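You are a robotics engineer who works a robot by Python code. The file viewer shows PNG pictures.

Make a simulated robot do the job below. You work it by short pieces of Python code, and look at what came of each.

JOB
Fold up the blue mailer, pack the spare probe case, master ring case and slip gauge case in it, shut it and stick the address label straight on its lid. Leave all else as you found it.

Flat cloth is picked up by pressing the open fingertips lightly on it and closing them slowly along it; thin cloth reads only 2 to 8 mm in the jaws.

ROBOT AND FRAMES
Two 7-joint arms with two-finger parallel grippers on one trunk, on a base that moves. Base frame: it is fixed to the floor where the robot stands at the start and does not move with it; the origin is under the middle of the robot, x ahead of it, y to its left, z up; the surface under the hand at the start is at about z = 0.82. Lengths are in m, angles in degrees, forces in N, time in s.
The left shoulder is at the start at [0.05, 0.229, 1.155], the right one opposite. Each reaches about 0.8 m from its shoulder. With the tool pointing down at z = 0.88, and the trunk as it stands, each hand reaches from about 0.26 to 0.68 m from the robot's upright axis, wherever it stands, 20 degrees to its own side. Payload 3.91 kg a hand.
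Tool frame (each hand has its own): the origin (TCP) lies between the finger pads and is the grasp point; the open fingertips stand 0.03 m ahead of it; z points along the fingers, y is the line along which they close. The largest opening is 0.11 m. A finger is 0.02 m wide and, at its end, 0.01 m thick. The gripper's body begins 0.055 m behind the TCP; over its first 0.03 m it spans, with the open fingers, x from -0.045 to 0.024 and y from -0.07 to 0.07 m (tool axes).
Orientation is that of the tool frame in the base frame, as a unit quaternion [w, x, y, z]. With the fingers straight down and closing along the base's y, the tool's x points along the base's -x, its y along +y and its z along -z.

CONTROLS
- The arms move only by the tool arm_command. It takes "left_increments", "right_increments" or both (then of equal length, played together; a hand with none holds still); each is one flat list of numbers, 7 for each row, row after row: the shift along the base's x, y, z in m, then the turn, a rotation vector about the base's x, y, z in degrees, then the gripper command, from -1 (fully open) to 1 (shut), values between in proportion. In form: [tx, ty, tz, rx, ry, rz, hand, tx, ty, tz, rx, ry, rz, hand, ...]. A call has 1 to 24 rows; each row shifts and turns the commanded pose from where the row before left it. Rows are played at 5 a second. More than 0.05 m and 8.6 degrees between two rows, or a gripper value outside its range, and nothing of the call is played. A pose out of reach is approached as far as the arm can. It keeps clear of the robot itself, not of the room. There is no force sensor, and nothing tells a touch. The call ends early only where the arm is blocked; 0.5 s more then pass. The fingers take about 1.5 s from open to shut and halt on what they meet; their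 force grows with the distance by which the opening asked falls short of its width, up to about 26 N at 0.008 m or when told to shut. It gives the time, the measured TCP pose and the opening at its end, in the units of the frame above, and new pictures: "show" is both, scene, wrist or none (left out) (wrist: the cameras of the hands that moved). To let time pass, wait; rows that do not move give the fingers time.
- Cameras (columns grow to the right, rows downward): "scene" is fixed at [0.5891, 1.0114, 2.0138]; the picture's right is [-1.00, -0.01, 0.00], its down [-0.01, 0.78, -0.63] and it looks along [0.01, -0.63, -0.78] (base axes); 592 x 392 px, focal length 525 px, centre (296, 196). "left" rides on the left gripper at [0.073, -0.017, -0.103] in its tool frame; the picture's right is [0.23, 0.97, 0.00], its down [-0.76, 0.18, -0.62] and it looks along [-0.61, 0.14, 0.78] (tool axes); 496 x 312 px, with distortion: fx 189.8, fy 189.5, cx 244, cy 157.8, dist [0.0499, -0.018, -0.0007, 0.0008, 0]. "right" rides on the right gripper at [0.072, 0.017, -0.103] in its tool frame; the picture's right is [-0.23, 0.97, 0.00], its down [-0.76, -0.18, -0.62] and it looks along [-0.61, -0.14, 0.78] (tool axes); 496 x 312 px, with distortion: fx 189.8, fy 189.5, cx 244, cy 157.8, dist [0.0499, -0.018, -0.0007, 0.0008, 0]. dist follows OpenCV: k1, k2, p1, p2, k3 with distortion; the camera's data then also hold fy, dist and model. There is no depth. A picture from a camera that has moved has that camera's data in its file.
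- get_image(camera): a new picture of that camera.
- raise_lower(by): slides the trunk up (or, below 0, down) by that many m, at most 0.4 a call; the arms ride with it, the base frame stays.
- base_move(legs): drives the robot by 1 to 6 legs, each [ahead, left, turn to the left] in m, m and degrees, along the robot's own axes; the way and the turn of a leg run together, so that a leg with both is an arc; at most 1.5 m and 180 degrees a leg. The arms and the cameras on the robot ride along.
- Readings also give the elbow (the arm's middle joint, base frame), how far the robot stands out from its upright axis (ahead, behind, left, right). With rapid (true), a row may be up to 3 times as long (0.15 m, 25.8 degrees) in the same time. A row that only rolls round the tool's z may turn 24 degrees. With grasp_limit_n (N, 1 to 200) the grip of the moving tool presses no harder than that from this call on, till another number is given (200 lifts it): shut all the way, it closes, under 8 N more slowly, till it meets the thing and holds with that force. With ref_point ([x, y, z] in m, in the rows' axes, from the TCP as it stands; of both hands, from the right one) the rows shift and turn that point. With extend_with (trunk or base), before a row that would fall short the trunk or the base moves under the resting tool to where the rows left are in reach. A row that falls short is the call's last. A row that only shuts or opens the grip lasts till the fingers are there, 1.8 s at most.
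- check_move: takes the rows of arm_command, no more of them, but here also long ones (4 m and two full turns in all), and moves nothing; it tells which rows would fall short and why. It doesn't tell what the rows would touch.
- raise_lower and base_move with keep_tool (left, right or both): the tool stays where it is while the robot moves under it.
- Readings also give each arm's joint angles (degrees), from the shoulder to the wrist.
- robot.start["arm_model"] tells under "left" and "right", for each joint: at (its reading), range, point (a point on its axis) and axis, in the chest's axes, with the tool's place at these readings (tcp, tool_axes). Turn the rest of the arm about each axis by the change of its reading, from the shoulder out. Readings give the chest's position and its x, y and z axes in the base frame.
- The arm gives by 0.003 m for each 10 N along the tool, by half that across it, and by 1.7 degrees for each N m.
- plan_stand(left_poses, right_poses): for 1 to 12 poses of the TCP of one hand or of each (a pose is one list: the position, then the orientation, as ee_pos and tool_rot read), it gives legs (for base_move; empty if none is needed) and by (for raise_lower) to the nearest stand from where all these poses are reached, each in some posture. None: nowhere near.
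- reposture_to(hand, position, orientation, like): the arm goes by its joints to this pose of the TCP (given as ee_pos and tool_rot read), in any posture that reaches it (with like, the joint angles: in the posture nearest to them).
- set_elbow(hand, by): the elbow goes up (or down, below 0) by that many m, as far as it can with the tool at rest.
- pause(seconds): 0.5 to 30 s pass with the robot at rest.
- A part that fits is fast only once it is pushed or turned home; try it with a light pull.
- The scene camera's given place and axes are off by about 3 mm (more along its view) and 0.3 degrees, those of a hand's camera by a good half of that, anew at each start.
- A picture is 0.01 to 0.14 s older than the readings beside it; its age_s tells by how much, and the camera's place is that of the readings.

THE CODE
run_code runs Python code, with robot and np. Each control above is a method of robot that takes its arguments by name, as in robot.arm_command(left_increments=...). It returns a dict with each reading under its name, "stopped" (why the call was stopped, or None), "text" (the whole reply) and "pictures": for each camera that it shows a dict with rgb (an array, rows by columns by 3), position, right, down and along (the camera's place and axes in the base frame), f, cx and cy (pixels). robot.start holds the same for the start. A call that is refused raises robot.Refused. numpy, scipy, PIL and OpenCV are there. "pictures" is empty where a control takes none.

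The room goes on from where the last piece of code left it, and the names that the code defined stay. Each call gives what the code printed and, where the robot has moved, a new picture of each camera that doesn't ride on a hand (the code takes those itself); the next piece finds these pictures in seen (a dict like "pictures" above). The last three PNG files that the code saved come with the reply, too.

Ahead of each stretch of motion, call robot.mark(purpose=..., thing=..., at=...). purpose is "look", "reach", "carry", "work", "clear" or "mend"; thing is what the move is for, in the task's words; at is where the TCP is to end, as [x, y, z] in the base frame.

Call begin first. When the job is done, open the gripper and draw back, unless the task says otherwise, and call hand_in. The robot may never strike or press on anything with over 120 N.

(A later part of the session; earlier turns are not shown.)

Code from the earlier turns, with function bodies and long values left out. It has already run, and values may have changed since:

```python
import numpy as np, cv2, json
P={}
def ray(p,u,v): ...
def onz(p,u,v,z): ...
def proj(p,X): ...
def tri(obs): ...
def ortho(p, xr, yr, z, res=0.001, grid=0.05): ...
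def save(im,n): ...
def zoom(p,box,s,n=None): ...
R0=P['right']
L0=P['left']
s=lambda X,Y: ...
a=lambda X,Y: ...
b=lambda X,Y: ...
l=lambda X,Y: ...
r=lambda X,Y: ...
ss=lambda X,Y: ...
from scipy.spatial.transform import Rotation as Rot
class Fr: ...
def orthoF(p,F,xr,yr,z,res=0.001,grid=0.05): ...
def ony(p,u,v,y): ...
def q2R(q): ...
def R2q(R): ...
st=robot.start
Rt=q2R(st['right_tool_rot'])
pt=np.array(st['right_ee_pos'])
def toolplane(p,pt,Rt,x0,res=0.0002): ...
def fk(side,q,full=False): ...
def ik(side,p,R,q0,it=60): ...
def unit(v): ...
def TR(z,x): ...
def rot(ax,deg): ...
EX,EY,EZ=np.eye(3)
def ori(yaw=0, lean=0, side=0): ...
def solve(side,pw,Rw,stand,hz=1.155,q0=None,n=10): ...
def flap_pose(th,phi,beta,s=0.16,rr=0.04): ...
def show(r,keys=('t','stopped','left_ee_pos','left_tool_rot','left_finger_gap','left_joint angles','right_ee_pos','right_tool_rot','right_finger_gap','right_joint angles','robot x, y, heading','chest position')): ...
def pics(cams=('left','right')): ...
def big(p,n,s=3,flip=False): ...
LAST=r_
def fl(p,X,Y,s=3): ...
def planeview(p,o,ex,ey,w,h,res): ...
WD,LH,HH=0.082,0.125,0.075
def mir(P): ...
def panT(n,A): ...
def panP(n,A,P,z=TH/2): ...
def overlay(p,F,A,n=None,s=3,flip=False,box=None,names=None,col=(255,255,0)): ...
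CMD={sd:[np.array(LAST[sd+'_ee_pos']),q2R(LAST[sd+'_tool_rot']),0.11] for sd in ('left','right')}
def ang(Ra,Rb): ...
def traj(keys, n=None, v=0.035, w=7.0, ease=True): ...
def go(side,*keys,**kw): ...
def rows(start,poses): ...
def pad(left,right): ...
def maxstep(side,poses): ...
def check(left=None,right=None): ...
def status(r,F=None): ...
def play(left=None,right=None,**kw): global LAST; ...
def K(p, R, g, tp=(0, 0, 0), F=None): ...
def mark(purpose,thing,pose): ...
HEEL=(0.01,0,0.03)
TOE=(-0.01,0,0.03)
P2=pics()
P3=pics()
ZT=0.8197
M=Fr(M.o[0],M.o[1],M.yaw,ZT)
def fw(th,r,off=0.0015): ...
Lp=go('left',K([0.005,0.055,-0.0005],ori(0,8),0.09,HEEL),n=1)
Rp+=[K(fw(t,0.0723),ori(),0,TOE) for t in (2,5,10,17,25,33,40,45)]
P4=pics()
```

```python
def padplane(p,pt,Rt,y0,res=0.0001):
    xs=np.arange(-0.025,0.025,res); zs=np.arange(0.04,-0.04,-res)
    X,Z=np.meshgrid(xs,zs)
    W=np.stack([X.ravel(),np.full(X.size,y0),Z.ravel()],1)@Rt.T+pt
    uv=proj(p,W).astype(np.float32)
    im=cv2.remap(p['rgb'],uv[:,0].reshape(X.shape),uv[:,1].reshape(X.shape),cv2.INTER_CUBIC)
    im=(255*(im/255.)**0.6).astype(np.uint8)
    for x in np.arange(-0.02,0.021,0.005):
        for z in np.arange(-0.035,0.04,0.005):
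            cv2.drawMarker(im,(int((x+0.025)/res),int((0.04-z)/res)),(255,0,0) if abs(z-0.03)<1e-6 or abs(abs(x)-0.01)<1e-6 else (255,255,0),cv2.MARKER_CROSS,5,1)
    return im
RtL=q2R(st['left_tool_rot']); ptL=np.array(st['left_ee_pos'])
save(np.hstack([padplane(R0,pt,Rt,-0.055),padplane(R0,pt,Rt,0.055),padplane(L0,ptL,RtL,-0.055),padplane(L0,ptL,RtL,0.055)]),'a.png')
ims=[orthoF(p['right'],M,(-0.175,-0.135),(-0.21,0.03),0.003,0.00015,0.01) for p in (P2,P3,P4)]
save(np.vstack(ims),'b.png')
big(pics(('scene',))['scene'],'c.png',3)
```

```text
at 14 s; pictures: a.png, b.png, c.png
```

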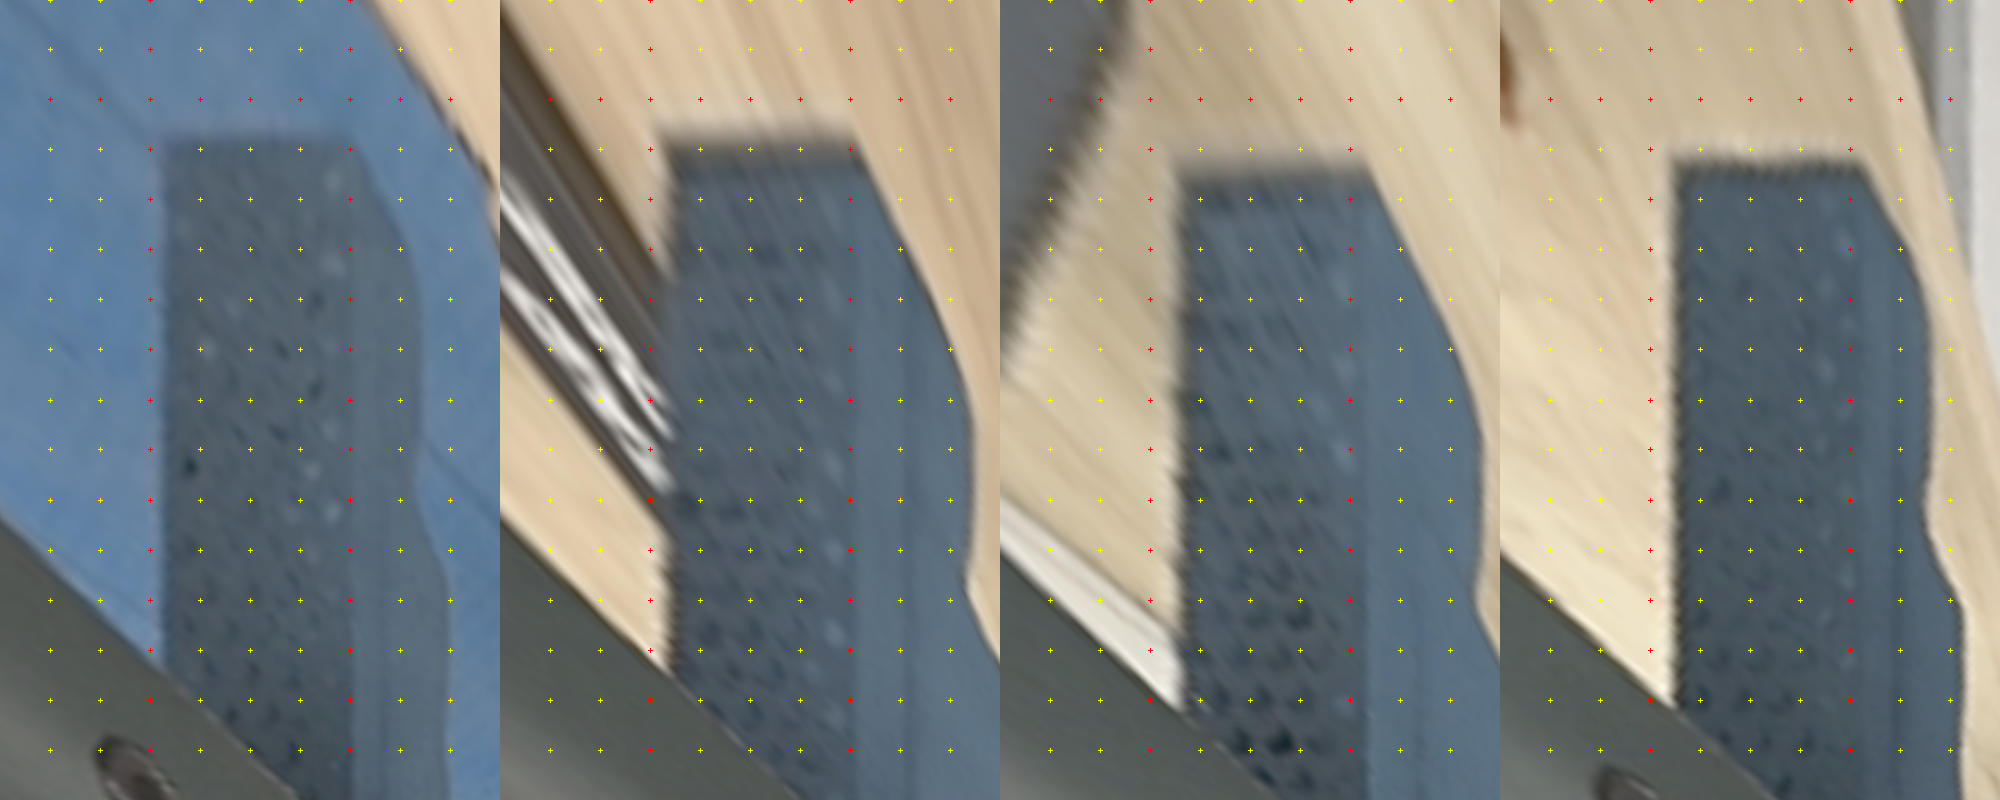

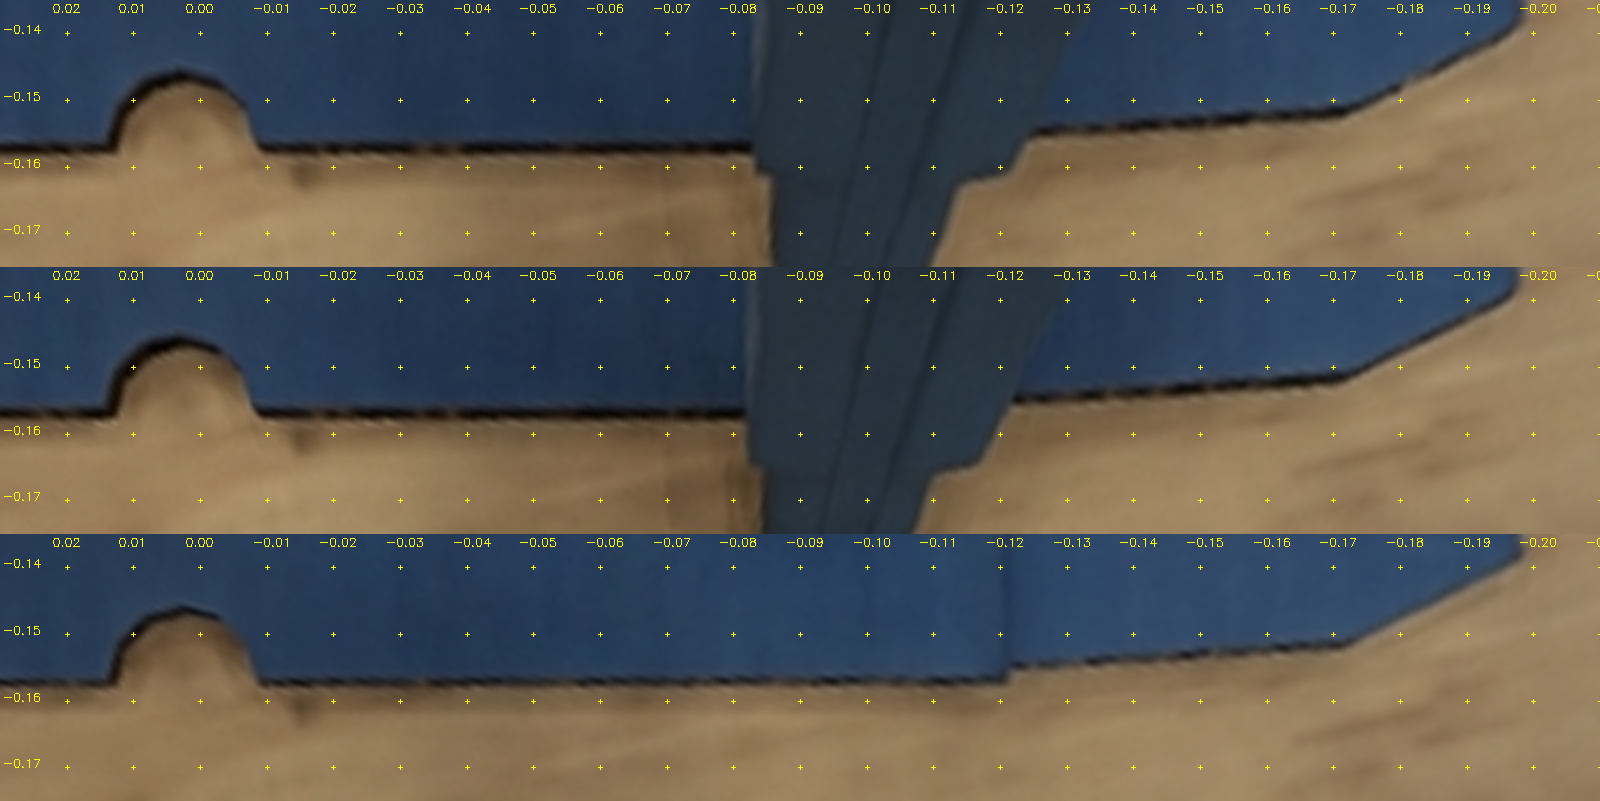

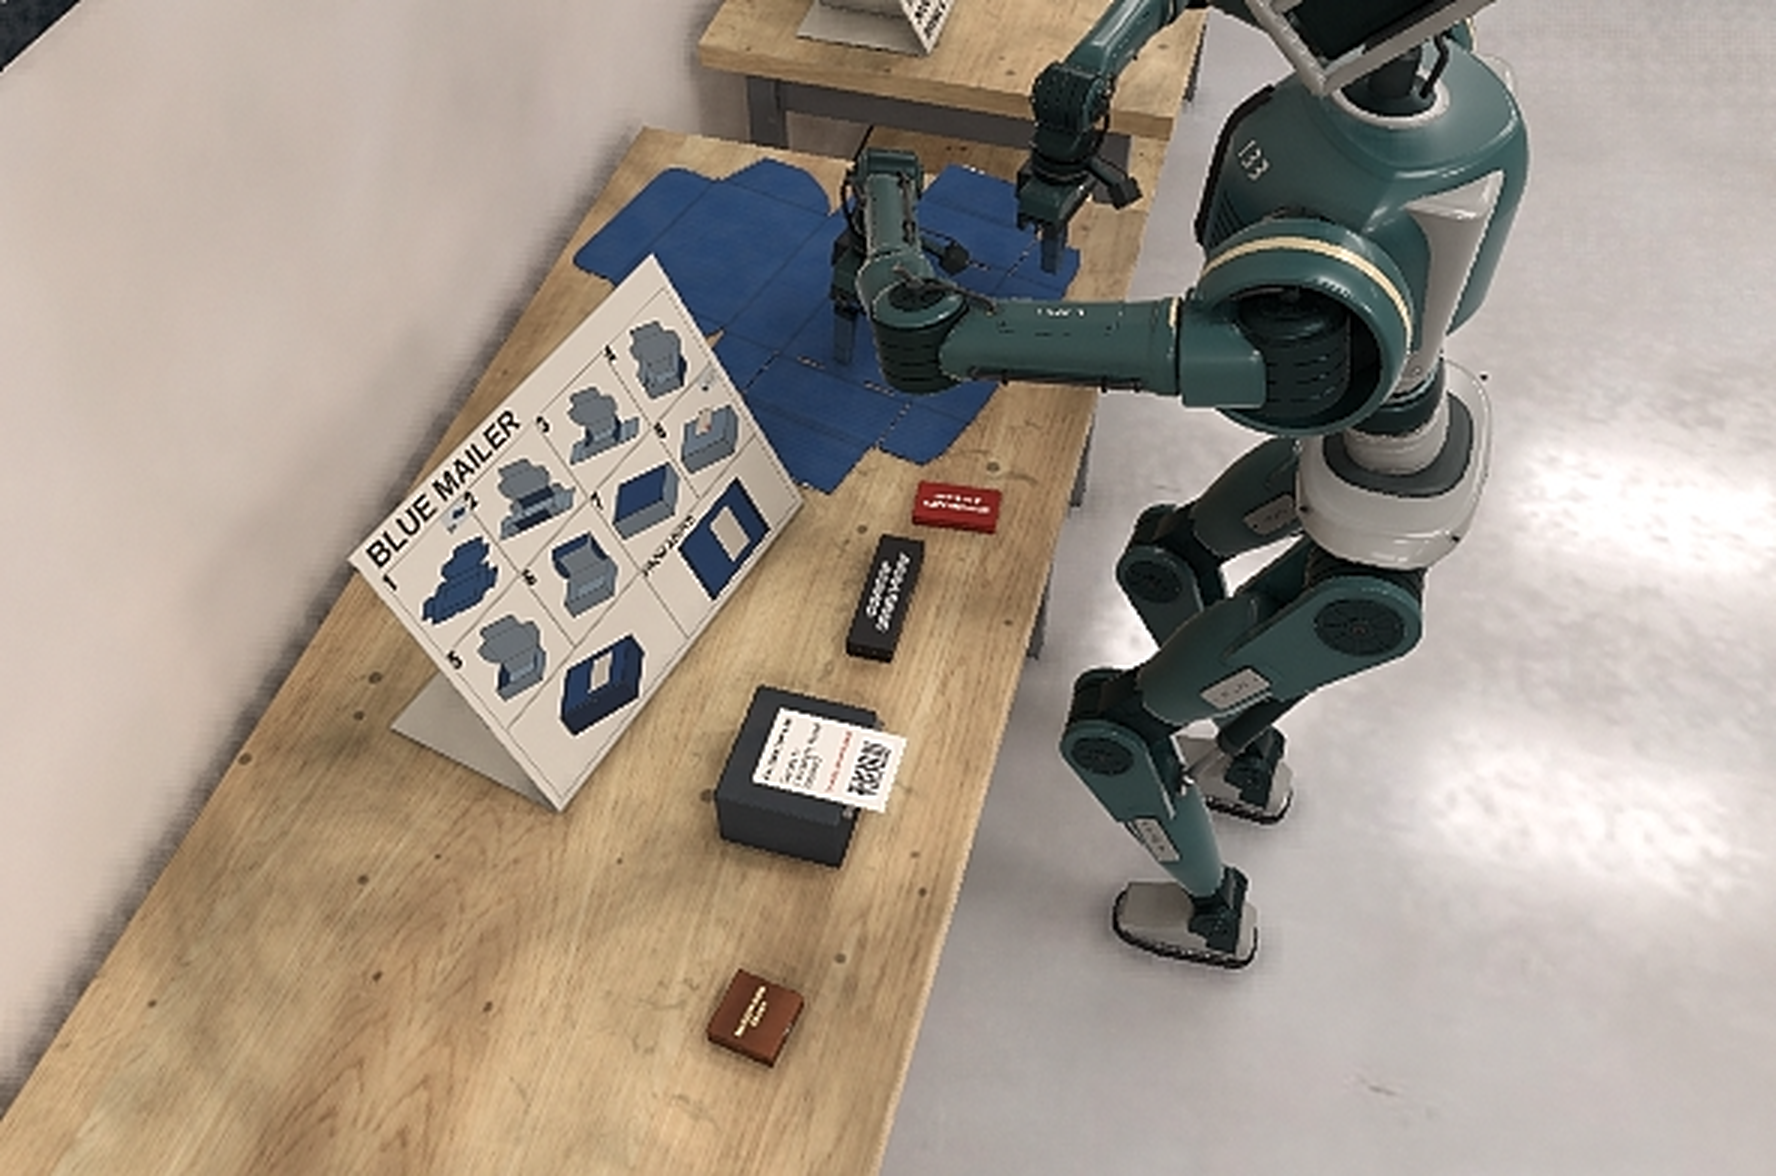

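```python
Rp=go('right',K([-0.156,-0.095,0.02],ori(),0,TOE),K([-0.161,-0.095,0.003],ori(),0,TOE),n=4)
Rp+=[K([-0.160,-0.095,-0.0002],ori(),0,TOE),K([-0.156,-0.095,-0.0003],ori(),0,TOE),K([-0.1525,-0.095,-0.0003],ori(),0,TOE)]
mark('mend','blue mailer front wall',Rp[-1])
play(None,Rp)
P5=pics()
ims=[orthoF(p['right'],M,(-0.175,-0.135),(-0.21,0.03),0.003,0.00015,0.01) for p in (P3,P4,P5)]
save(np.vstack(ims),'b.png')
def shift(pa,pb,box):
    g=lambda p:cv2.cvtColor(p['rgb'][box[1]:box[3],box[0]:box[2]],cv2.COLOR_RGB2GRAY).astype(np.float32)
    W=np.eye(2,3,dtype=np.float32); cv2.findTransformECC(g(pa),g(pb),W,cv2.MOTION_TRANSLATION); return W[:,2].round(2)
print('left cam slot shift px',shift(P4['left'],P5['left'],(345,35,405,110)),'table',shift(P4['left'],P5['left'],(430,190,494,250)))
overlay(P5['right'],M,{},'a.png',flip=True,s=6,box=(130,90,390,220),names=[]);
```

```text
left M [0.0107 0.0553 0.0343] meas-cmd mm [-0.   0.3  3.7] fk-cmd [0.1 0.9 0.1] rot [-0.1 -0.1  0.3] gap 0.0896 q [78.4, 7.1, -95.2, 73.5, 73.6, -76.3, 60.4]
right M [-0.1642 -0.095   0.0296] meas-cmd mm [-1.7  0.  -0.1] fk-cmd [-0.5  1.5 -2.8] rot [-0.1  0.2 -0.1] gap 0.0002 q [67.8, 45.7, -92.0, 127.9, -113.0, 85.7, -87.5]
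t 16.0 chest [0.154, -0.1435, 1.1569] stopped None
left cam slot shift px [-0.12 -0.01] table [-0.29  0.06]
at 16 s; pictures: scene, b.png, a.png
```

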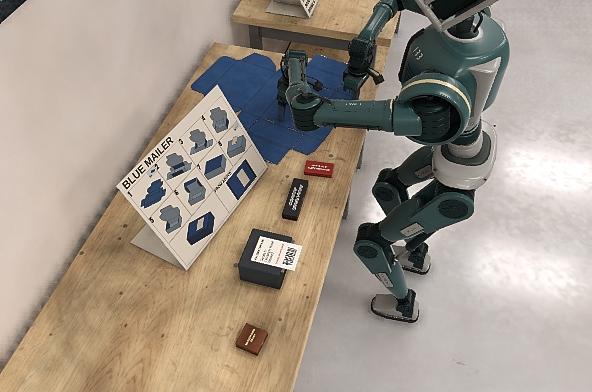

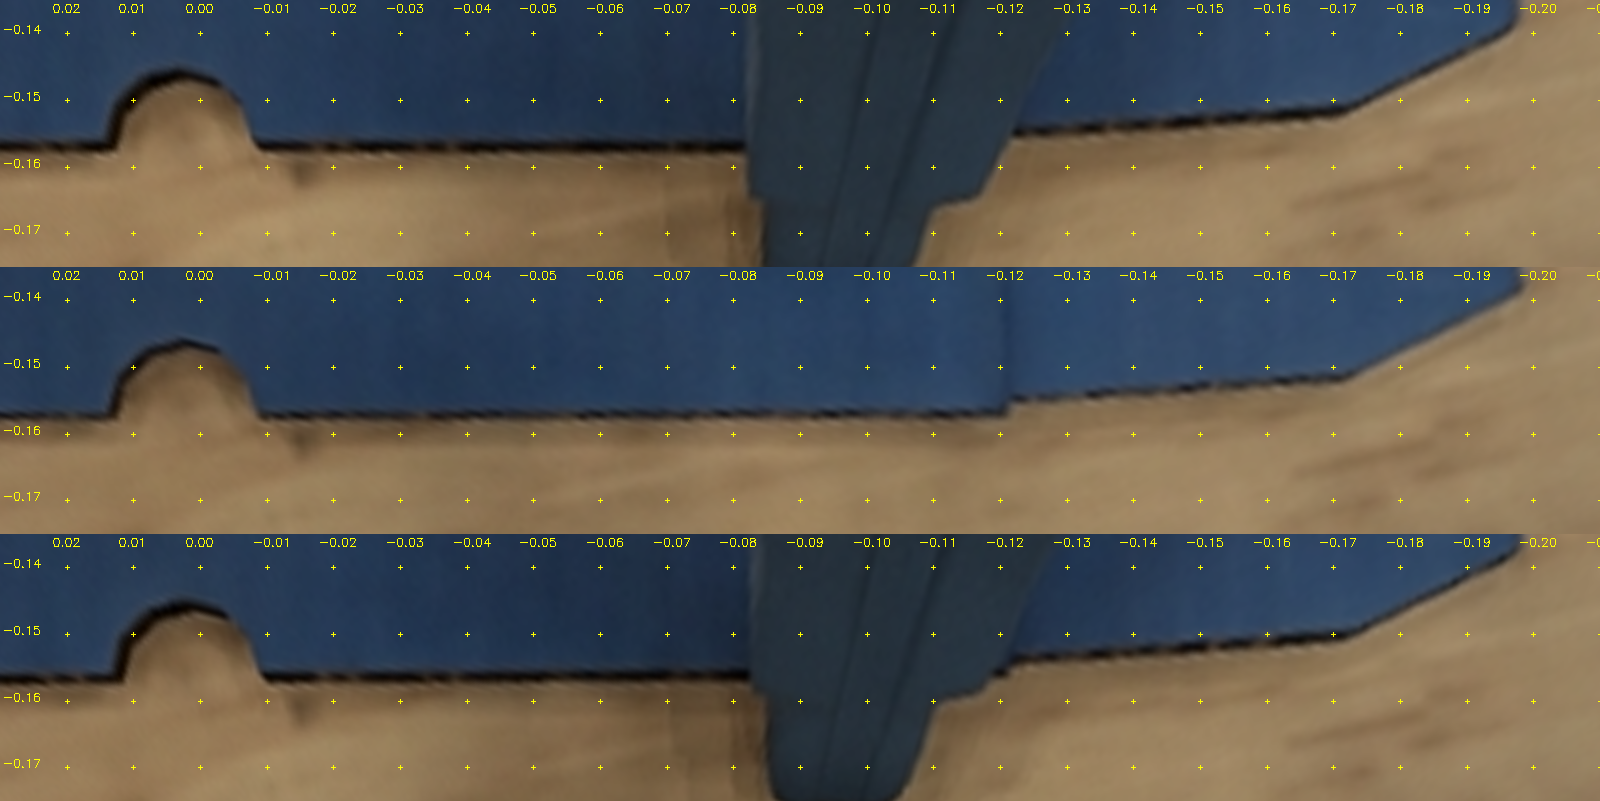

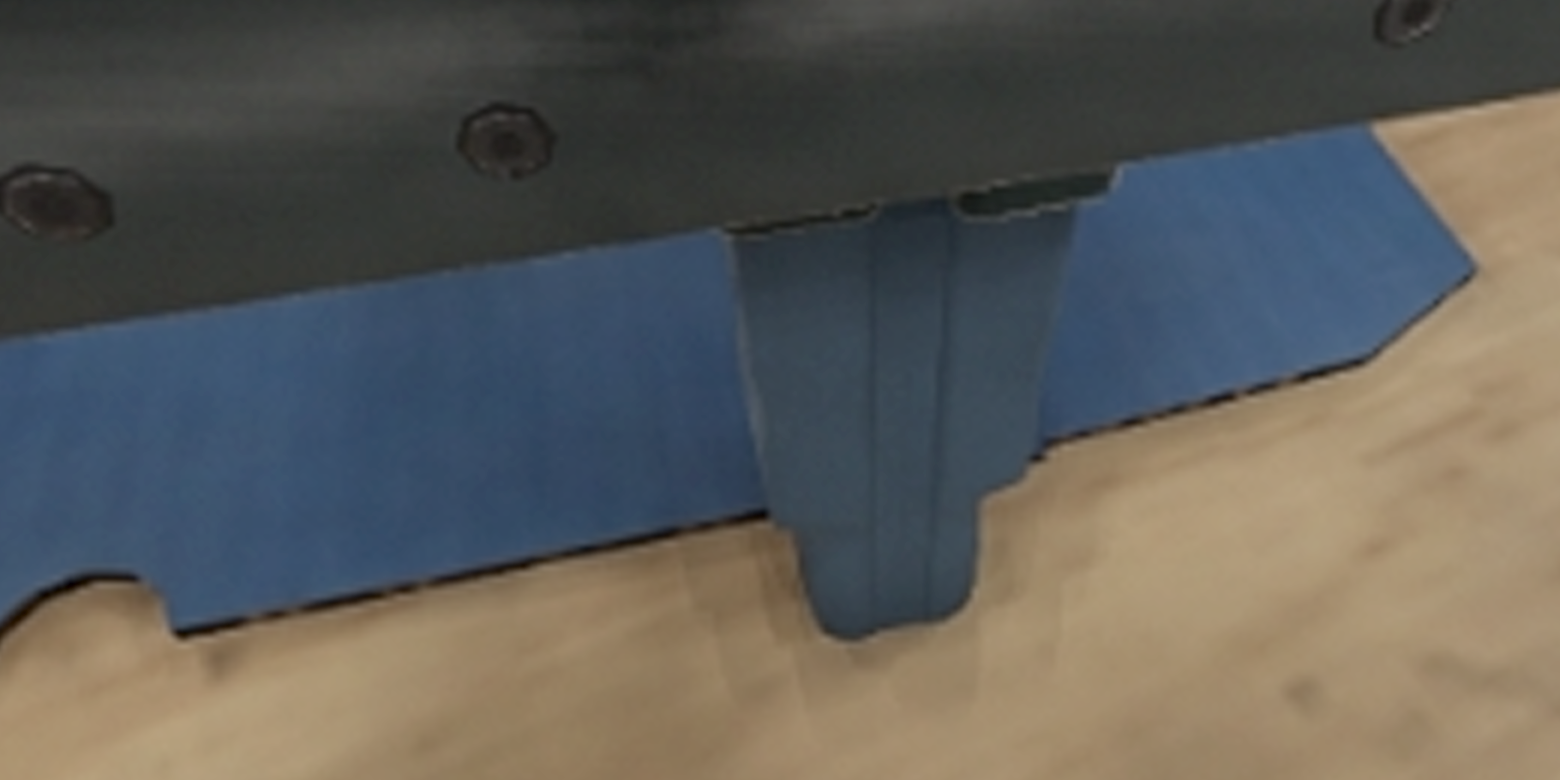

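```python
Rp=[K(fw(t,0.0701-0.001*t/45),ori(),0,TOE) for t in (0.3,2,5,10,17,25,33,41,47,50)]
mark('work','blue mailer front wall',Rp[-1])
play(None,Rp)
P6=pics()
nm=['base','front','eFL','eFR','sL','sR']
overlay(P6['left'],M,{'front':50},'a.png',flip=True,names=nm);overlay(P6['right'],M,{'front':50},'b.png',flip=True,names=nm);
```

```text
left M [0.0108 0.0553 0.0343] meas-cmd mm [0.1 0.3 3.7] fk-cmd [-0.2  1.2 -0.1] rot [-0.1 -0.1  0.3] gap 0.0896 q [78.4, 7.1, -95.2, 73.5, 73.6, -76.4, 60.4]
right M [-0.1372 -0.0941  0.0833] meas-cmd mm [ 0.2  0.9 -0.1] fk-cmd [ 0.5  2.2 -2.9] rot [-0.2 -0.1 -0.2] gap 0.0002 q [74.1, 46.0, -86.4, 126.7, -103.6, 90.4, -90.5]
t 18.6 chest [0.1544, -0.1436, 1.1569] stopped None
at 19 s; pictures: scene, a.png, b.png
```

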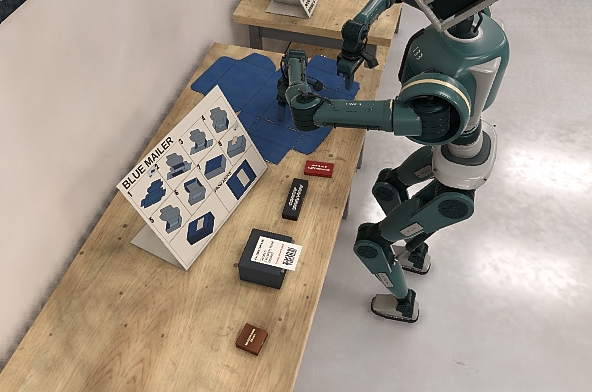

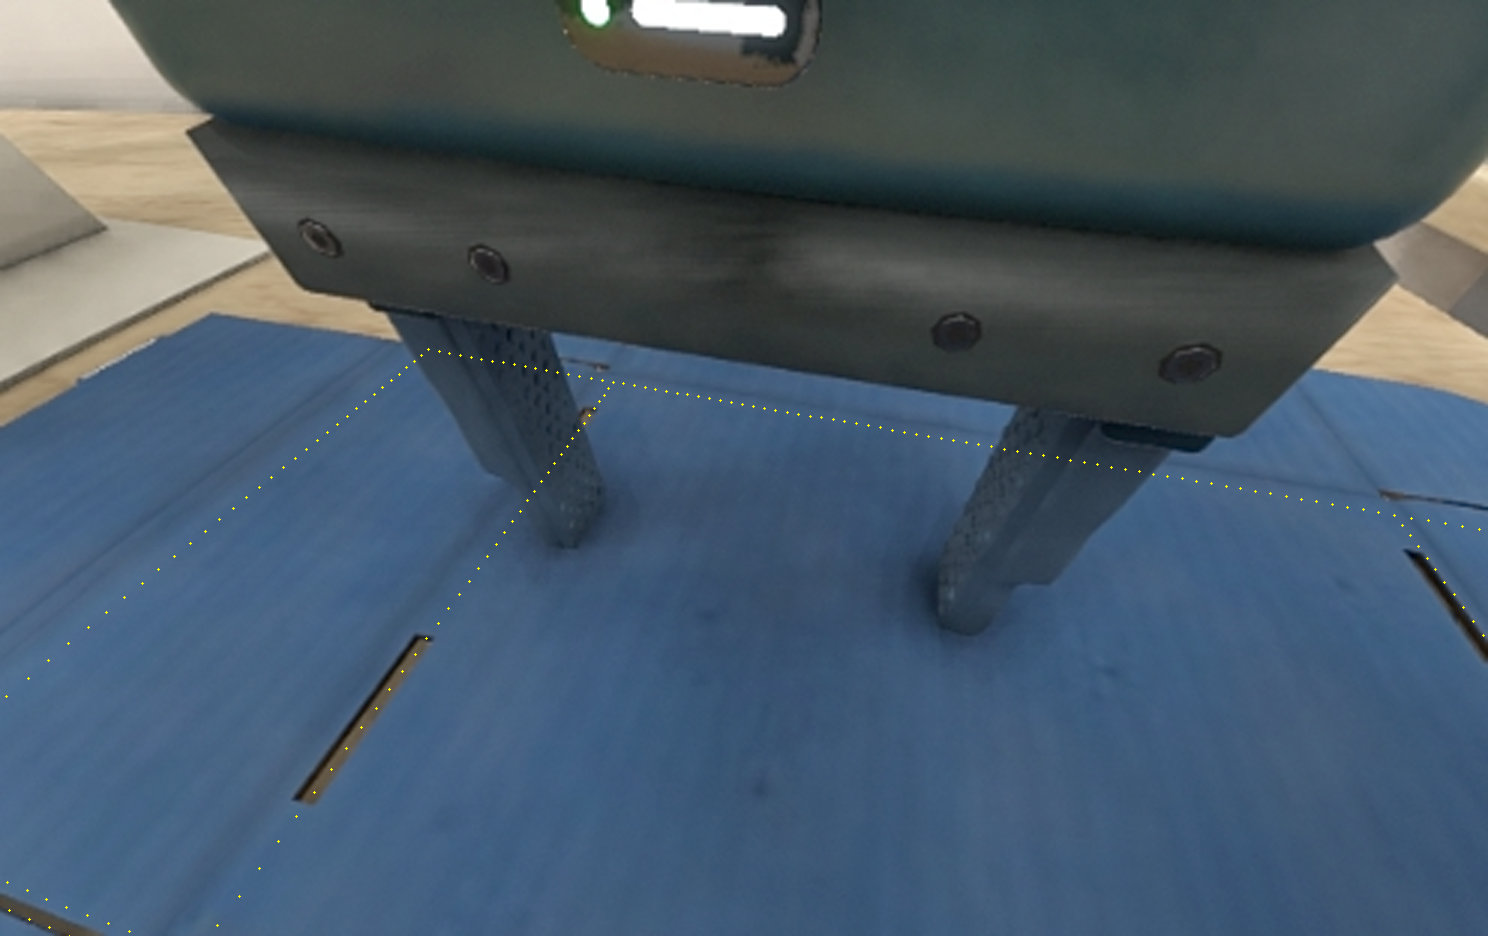

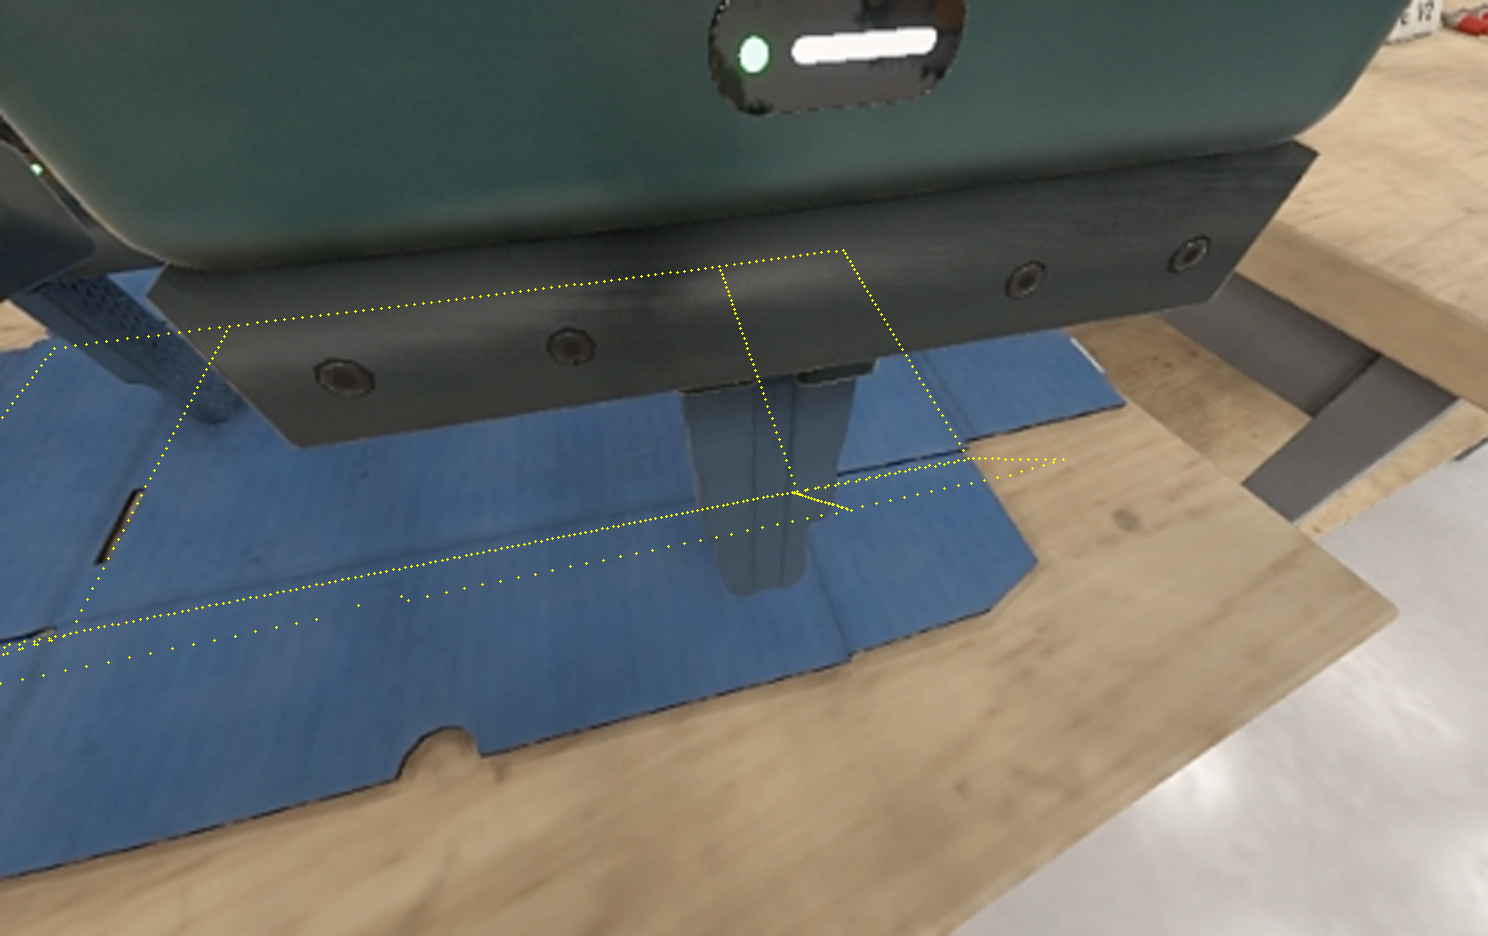

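```python
ims=[orthoF(p['right'],M,(-0.175,-0.03),(-0.3,0.14),0.004,0.000275,0.02) for p in (P4,P6)]
save(np.vstack(ims),'a.png')
ims=[orthoF(p['left'],M,(-0.11,0.1),(-0.2,0.22),0.004,0.00028,0.02) for p in (P4,P6)]
save(np.vstack(ims),'b.png')
```

```text
at 19 s; pictures: a.png, b.png
```

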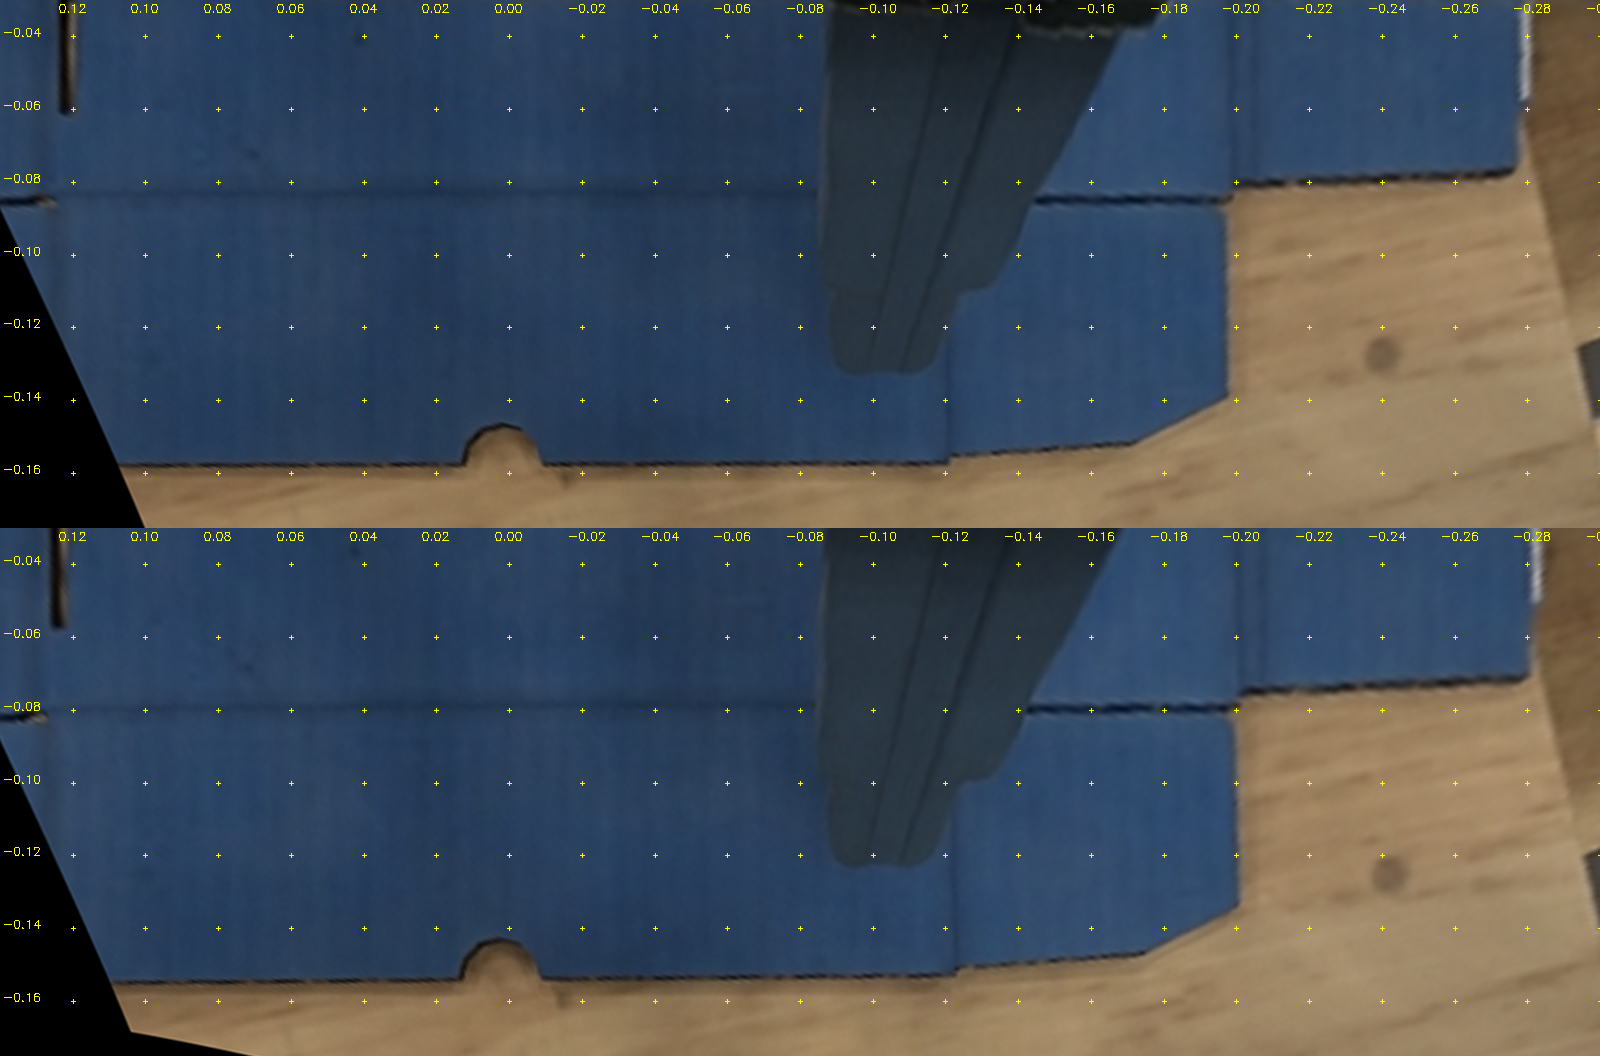

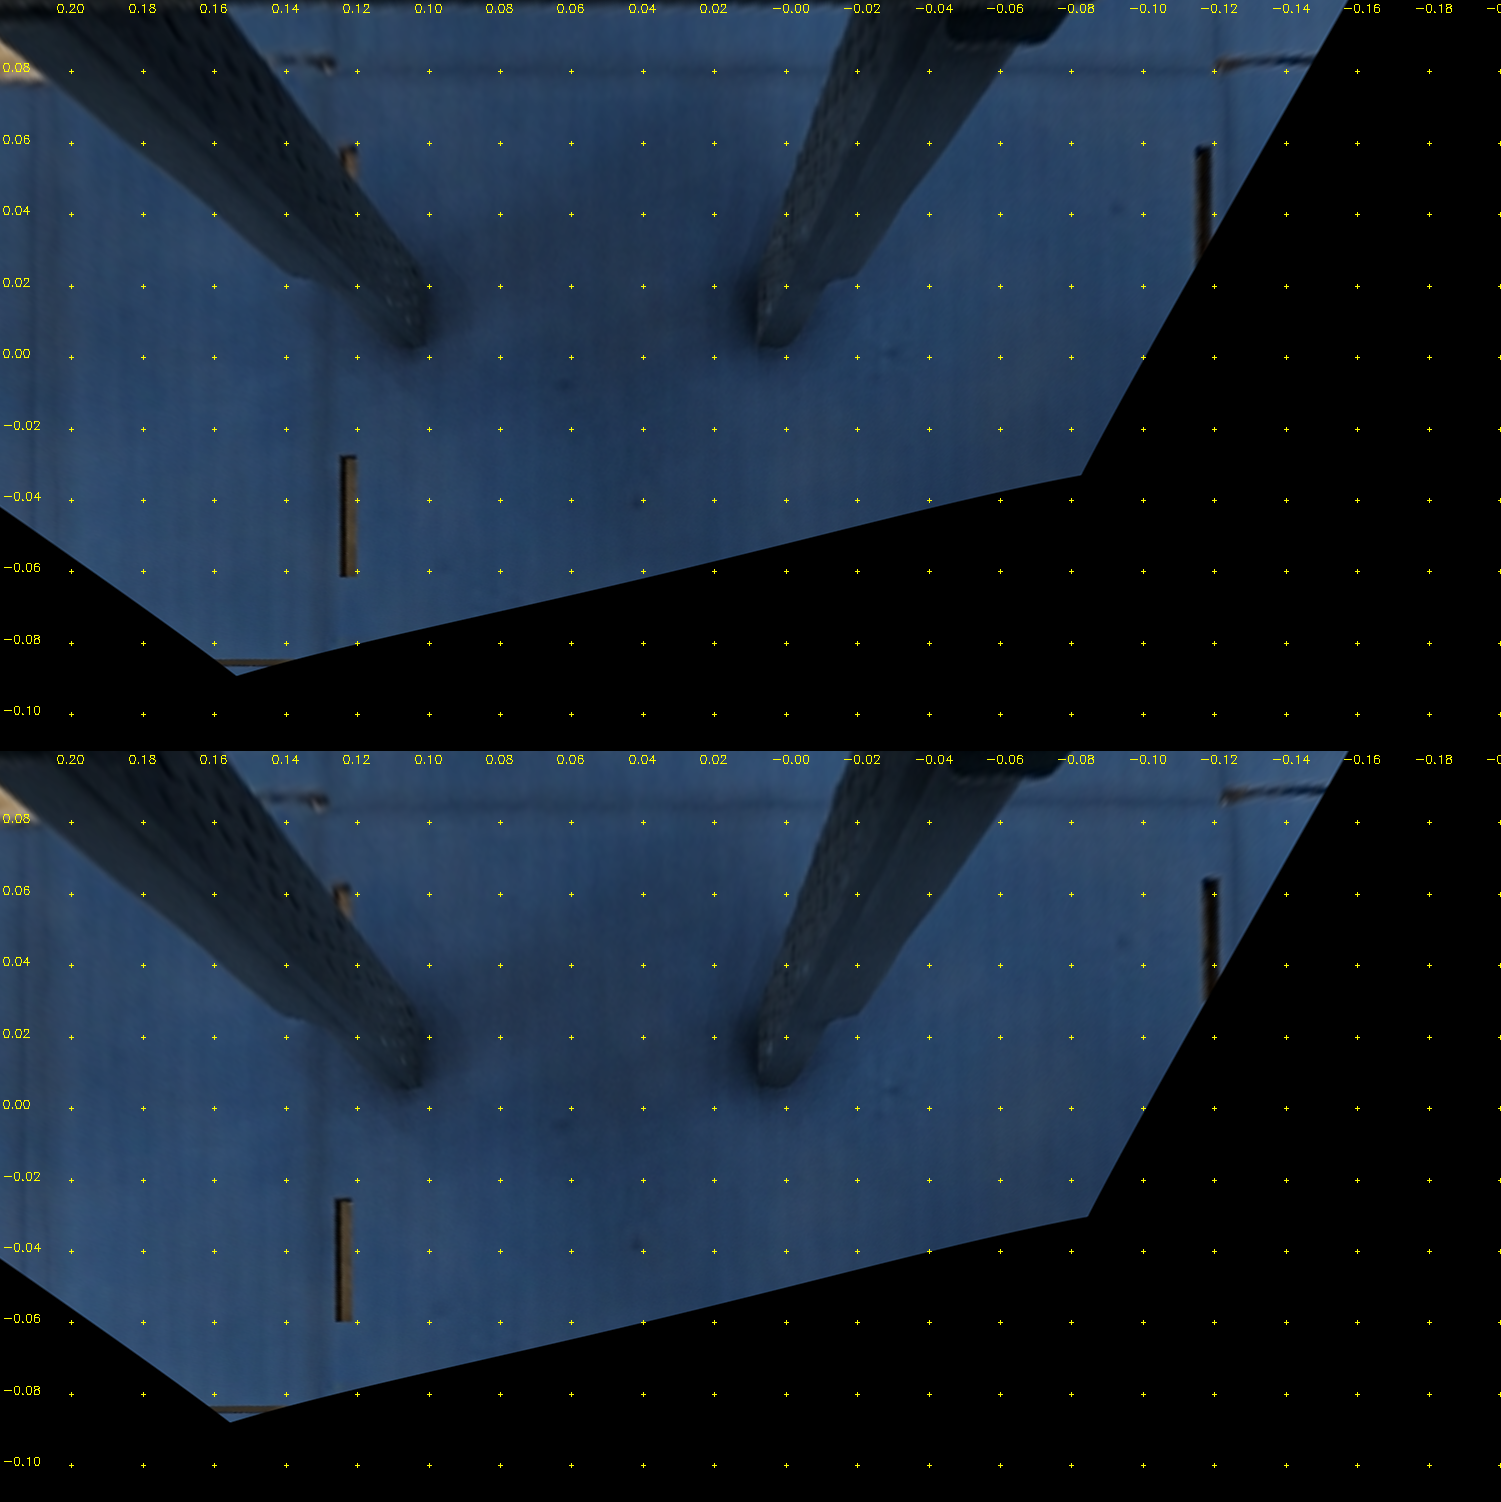

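```python
r_=robot.get_image(camera='left'); print([k for k in r_]); print(r_['text'])
for sd in ('left','right'):
    for nm_,PP,rd in (('start',P,st),('P6',P6,LAST),('now',pics(),LAST)):
        p=PP[sd]; R=q2R(rd[sd+'_tool_rot']); t=np.array(rd[sd+'_ee_pos'])
        print(sd,nm_,((p['position']-t)@R).round(4),(p['right']@R).round(4),(p['along']@R).round(4))
for PP in (P2,P3,P4,P5,P6): print(M.l(PP['left']['position']).round(4),PP['left']['along'],M.l(PP['right']['position']).round(4),PP['right']['along'])
```

```text
['stopped', 'text', 'taken', 'pictures']
taken
left start [ 0.0726 -0.0159 -0.1045] [ 2.269e-01  9.740e-01 -4.000e-04] [-0.6075  0.1419  0.7816]
left P6 [ 0.0728 -0.0167 -0.1043] [ 0.2261  0.9741 -0.0017] [-0.6076  0.1424  0.7814]
left now [ 0.0728 -0.0167 -0.1043] [ 0.2261  0.9741 -0.0017] [-0.6076  0.1424  0.7814]
right start [ 0.071   0.0174 -0.1039] [-0.2262  0.9741  0.0017] [-0.6067 -0.1423  0.7821]
right P6 [ 0.0718  0.0163 -0.1062] [-0.2257  0.9741 -0.0026] [-0.6069 -0.1385  0.7825]
right now [ 0.0718  0.0163 -0.1062] [-0.2257  0.9741 -0.0026] [-0.6069 -0.1385  0.7825]
[-0.0746  0.0386  0.1359] [ 0.6888 -0.2096 -0.694 ] [-0.2474 -0.077   0.1475] [ 0.4656 -0.4159 -0.7812]
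[-0.0766  0.0383  0.1271] [ 0.6917 -0.2092 -0.6912] [-0.2429 -0.0768  0.134 ] [ 0.4659 -0.4144 -0.7818]
[-0.0773  0.038   0.1255] [ 0.6937 -0.2096 -0.6891] [-0.2172 -0.0781  0.1853] [ 0.468  -0.4144 -0.7805]
[-0.0771  0.0378  0.1255] [ 0.6953 -0.2087 -0.6877] [-0.236  -0.0774  0.134 ] [ 0.462  -0.4121 -0.7853]
[-0.0758  0.0383  0.1274] [ 0.6943 -0.2091 -0.6887] [-0.2091 -0.0771  0.1894] [ 0.4666 -0.4143 -0.7814]
at 19 s; pictures: none, as the robot has not moved
```

```python
ZT=0.8224; TH=0.003; M=Fr(M.o[0],M.o[1],M.yaw,ZT)
HEEL=(0.011,0,0.027); TOE=(-0.008,0,0.027); TIP=(0,0,0.027)
MOUNT={'left':(np.array([0.073,-0.017,-0.1034]),unit([0.2266,0.974,0]),unit([-0.6074,0.1418,0.7816])),'right':(np.array([0.0722,0.017,-0.1036]),unit([-0.2266,0.974,0]),unit([-0.6072,-0.1416,0.7818]))}
def pics(cams=('left','right')):
    out={}
    for c in cams:
        p=dict(robot.get_image(camera=c)['pictures'][c])
        if c in MOUNT:
            t=np.array(LAST[c+'_ee_pos']); R=q2R(LAST[c+'_tool_rot']); m=MOUNT[c]
            if ang(R,CMD[c][1])<0.6: R=Rot.from_matrix([R,CMD[c][1]]).mean().as_matrix()
            C=R@TR(m[2],m[1]); p['position']=t+R@m[0]; p['right'],p['down'],p['along']=C.T
        out[c]=p
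    return out
def simq(side,poses,q0=None):
    q=np.array(LAST[side+'_joint angles'] if q0 is None else q0,float); Rc=np.array(LAST['chest axes']).T; c=np.array(LAST['chest position']); out=[]
    for p,R,g in poses:
        q,e=ik(side,Rc.T@(p-c),Rc.T@R,q); el=Rc@fk(side,q,True)[2][3]+c; out.append((q.round(0),round(e,4),M.l(el).round(2)))
    return out
M2=Fr(*M.w([-0.08,-0.095,0])[:2],M.yaw,ZT)
def front_pose(th,pitch,gap,F,az=50,r=0.056,v=-0.10,low=0.0):
    # fork on the front wall; the lower pad's plane passes through the wall's underside at radius r+0.015
    a=np.radians(az); R0_=TR([np.sin(a),np.cos(a),0],[-np.cos(a),np.sin(a),0])
    R0_=rot(EY,pitch)@R0_
    ysgn=-np.sign(R0_[2,1])
    tp=np.array([0,ysgn*gap/2,0.007])
    p=np.array([-r-0.015,v-0.013,-TH/2-low])
    Rw=rot(EY,th)
    return K(Rw@p+[-WD,0,TH/2],Rw@R0_,gap,tp,F)
pre=front_pose(0,22,0.04,M2,r=0.085,v=-0.125,low=0.0); ins=front_pose(0,22,0.04,M2,low=0.006)
mid=K([-0.245,-0.2,0.075],rot(EZ,20)@ori(0,30,25),0.03,TIP)
Rp=go('right',mid,pre,ins)
Lp=go('left',K([0.005,0.055,-0.0005],ori(0,8),0.09,HEEL),K([-0.02,0.005,-0.0005],ori(0,8),0.09,HEEL),K([0.005,0.055,-0.0005],ori(0,8),0.09,HEEL,M2),n=10)
arc=[front_pose(t,np.interp(t,[0,50],[22,0]),np.interp(t,[0,20,55],[0.04,0.035,0.005]),M2) for t in np.arange(7,116,7)]
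for x in simq('right',Rp+arc)[::2]: print(x)
check(Lp,Rp); check(Lp,Rp+arc);
print(M.l(CMD['left'][0]+CMD['left'][1]@HEEL))
```

```text
(array([  73.,   51.,  -86.,  132., -106.,   88.,  -91.]), 0.0, array([-0.17, -0.41,  0.28]))
(array([  70.,   68.,  -85.,  141., -106.,   76., -103.]), 0.0333, array([-0.24, -0.48,  0.29]))
(array([  68.,   97.,  -95.,  141.,  -91.,   46., -145.]), 0.0706, array([-0.38, -0.53,  0.34]))
(array([ 130.,  130., -144.,  141.,  -92.,   66., -169.]), 0.0685, array([-0.5 , -0.48,  0.2 ]))
(array([ 127.,  144., -140.,  141.,  -89.,   70., -169.]), 0.0537, array([-0.56, -0.44,  0.18]))
(array([ 116.,  144., -141.,  141.,  -85.,   55., -169.]), 0.038, array([-0.59, -0.44,  0.22]))
(array([ 107.,  144., -144.,  141.,  -80.,   41., -169.]), 0.0236, array([-0.61, -0.45,  0.25]))
(array([ 101.,  144., -144.,  141.,  -72.,   33., -169.]), 0.0261, array([-0.61, -0.45,  0.27]))
(array([  98.,  144., -144.,  139.,  -62.,   30., -169.]), 0.0446, array([-0.62, -0.45,  0.28]))
(array([  97.,  144., -144.,  137.,  -52.,   29., -169.]), 0.0625, array([-0.62, -0.45,  0.29]))
(array([ 100.,  144., -144.,  138.,  -52.,   30., -169.]), 0.0771, array([-0.62, -0.45,  0.28]))
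(array([  89.,  121., -144.,  141.,  -39.,    6., -169.]), 0.0427, array([-0.52, -0.51,  0.32]))
(array([  88.,  118., -144.,  141.,  -33.,    4., -169.]), 0.0203, array([-0.5 , -0.52,  0.32]))
(array([  88.,  114., -143.,  141.,  -32.,    1., -163.]), 0.0101, array([-0.48, -0.52,  0.32]))
(array([  50.,  105., -103.,  141.,  -33.,    1., -141.]), 0.0122, array([-0.41, -0.53,  0.37]))
(array([  -5.,  111.,  -43.,  141.,  -29.,    3., -121.]), 0.0, array([-0.34, -0.51,  0.43]))
(array([ -21.,  117.,  -22.,  134.,  -22.,   16., -109.]), 0.0, array([-0.3 , -0.49,  0.45]))
(array([ -34.,  121.,   -8.,  124.,  -16.,   31., -100.]), 0.0, array([-0.26, -0.47,  0.46]))
(array([-47., 126.,   3., 112., -10.,  45., -94.]), 0.0, array([-0.23, -0.45,  0.44]))
21 rows {'left': (np.float64(0.0186), np.float64(0.0)), 'right': (np.float64(0.0356), np.float64(6.55))}
right hand would fall short: row 3, 4, 5, 6, 7 (row 3: joint 4 at its end (1 is at the shoulder); short by 0.024 m and 4.0 degrees; another posture of the arm reaches the last pose; with extend_with the robot looks for a place from which the rows are in reach)
37 rows {'left': (np.float64(0.0186), np.float64(0.0)), 'right': (np.float64(0.0356), np.float64(7.0))}
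right hand would fall short: row 2, 3, 4, 5, 6, 7, 8, 9, 10, 11, 12, 13, 14, 15, 16, 17, 18, 19 (row 2: joint 4 at its end (1 is at the shoulder); short by 0.024 m and 4.0 degrees; another posture of the arm reaches the last pose; with extend_with the robot looks for a place from which the rows are in reach)
[ 0.00359221  0.055      -0.00036837]
at 19 s; pictures: scene
```

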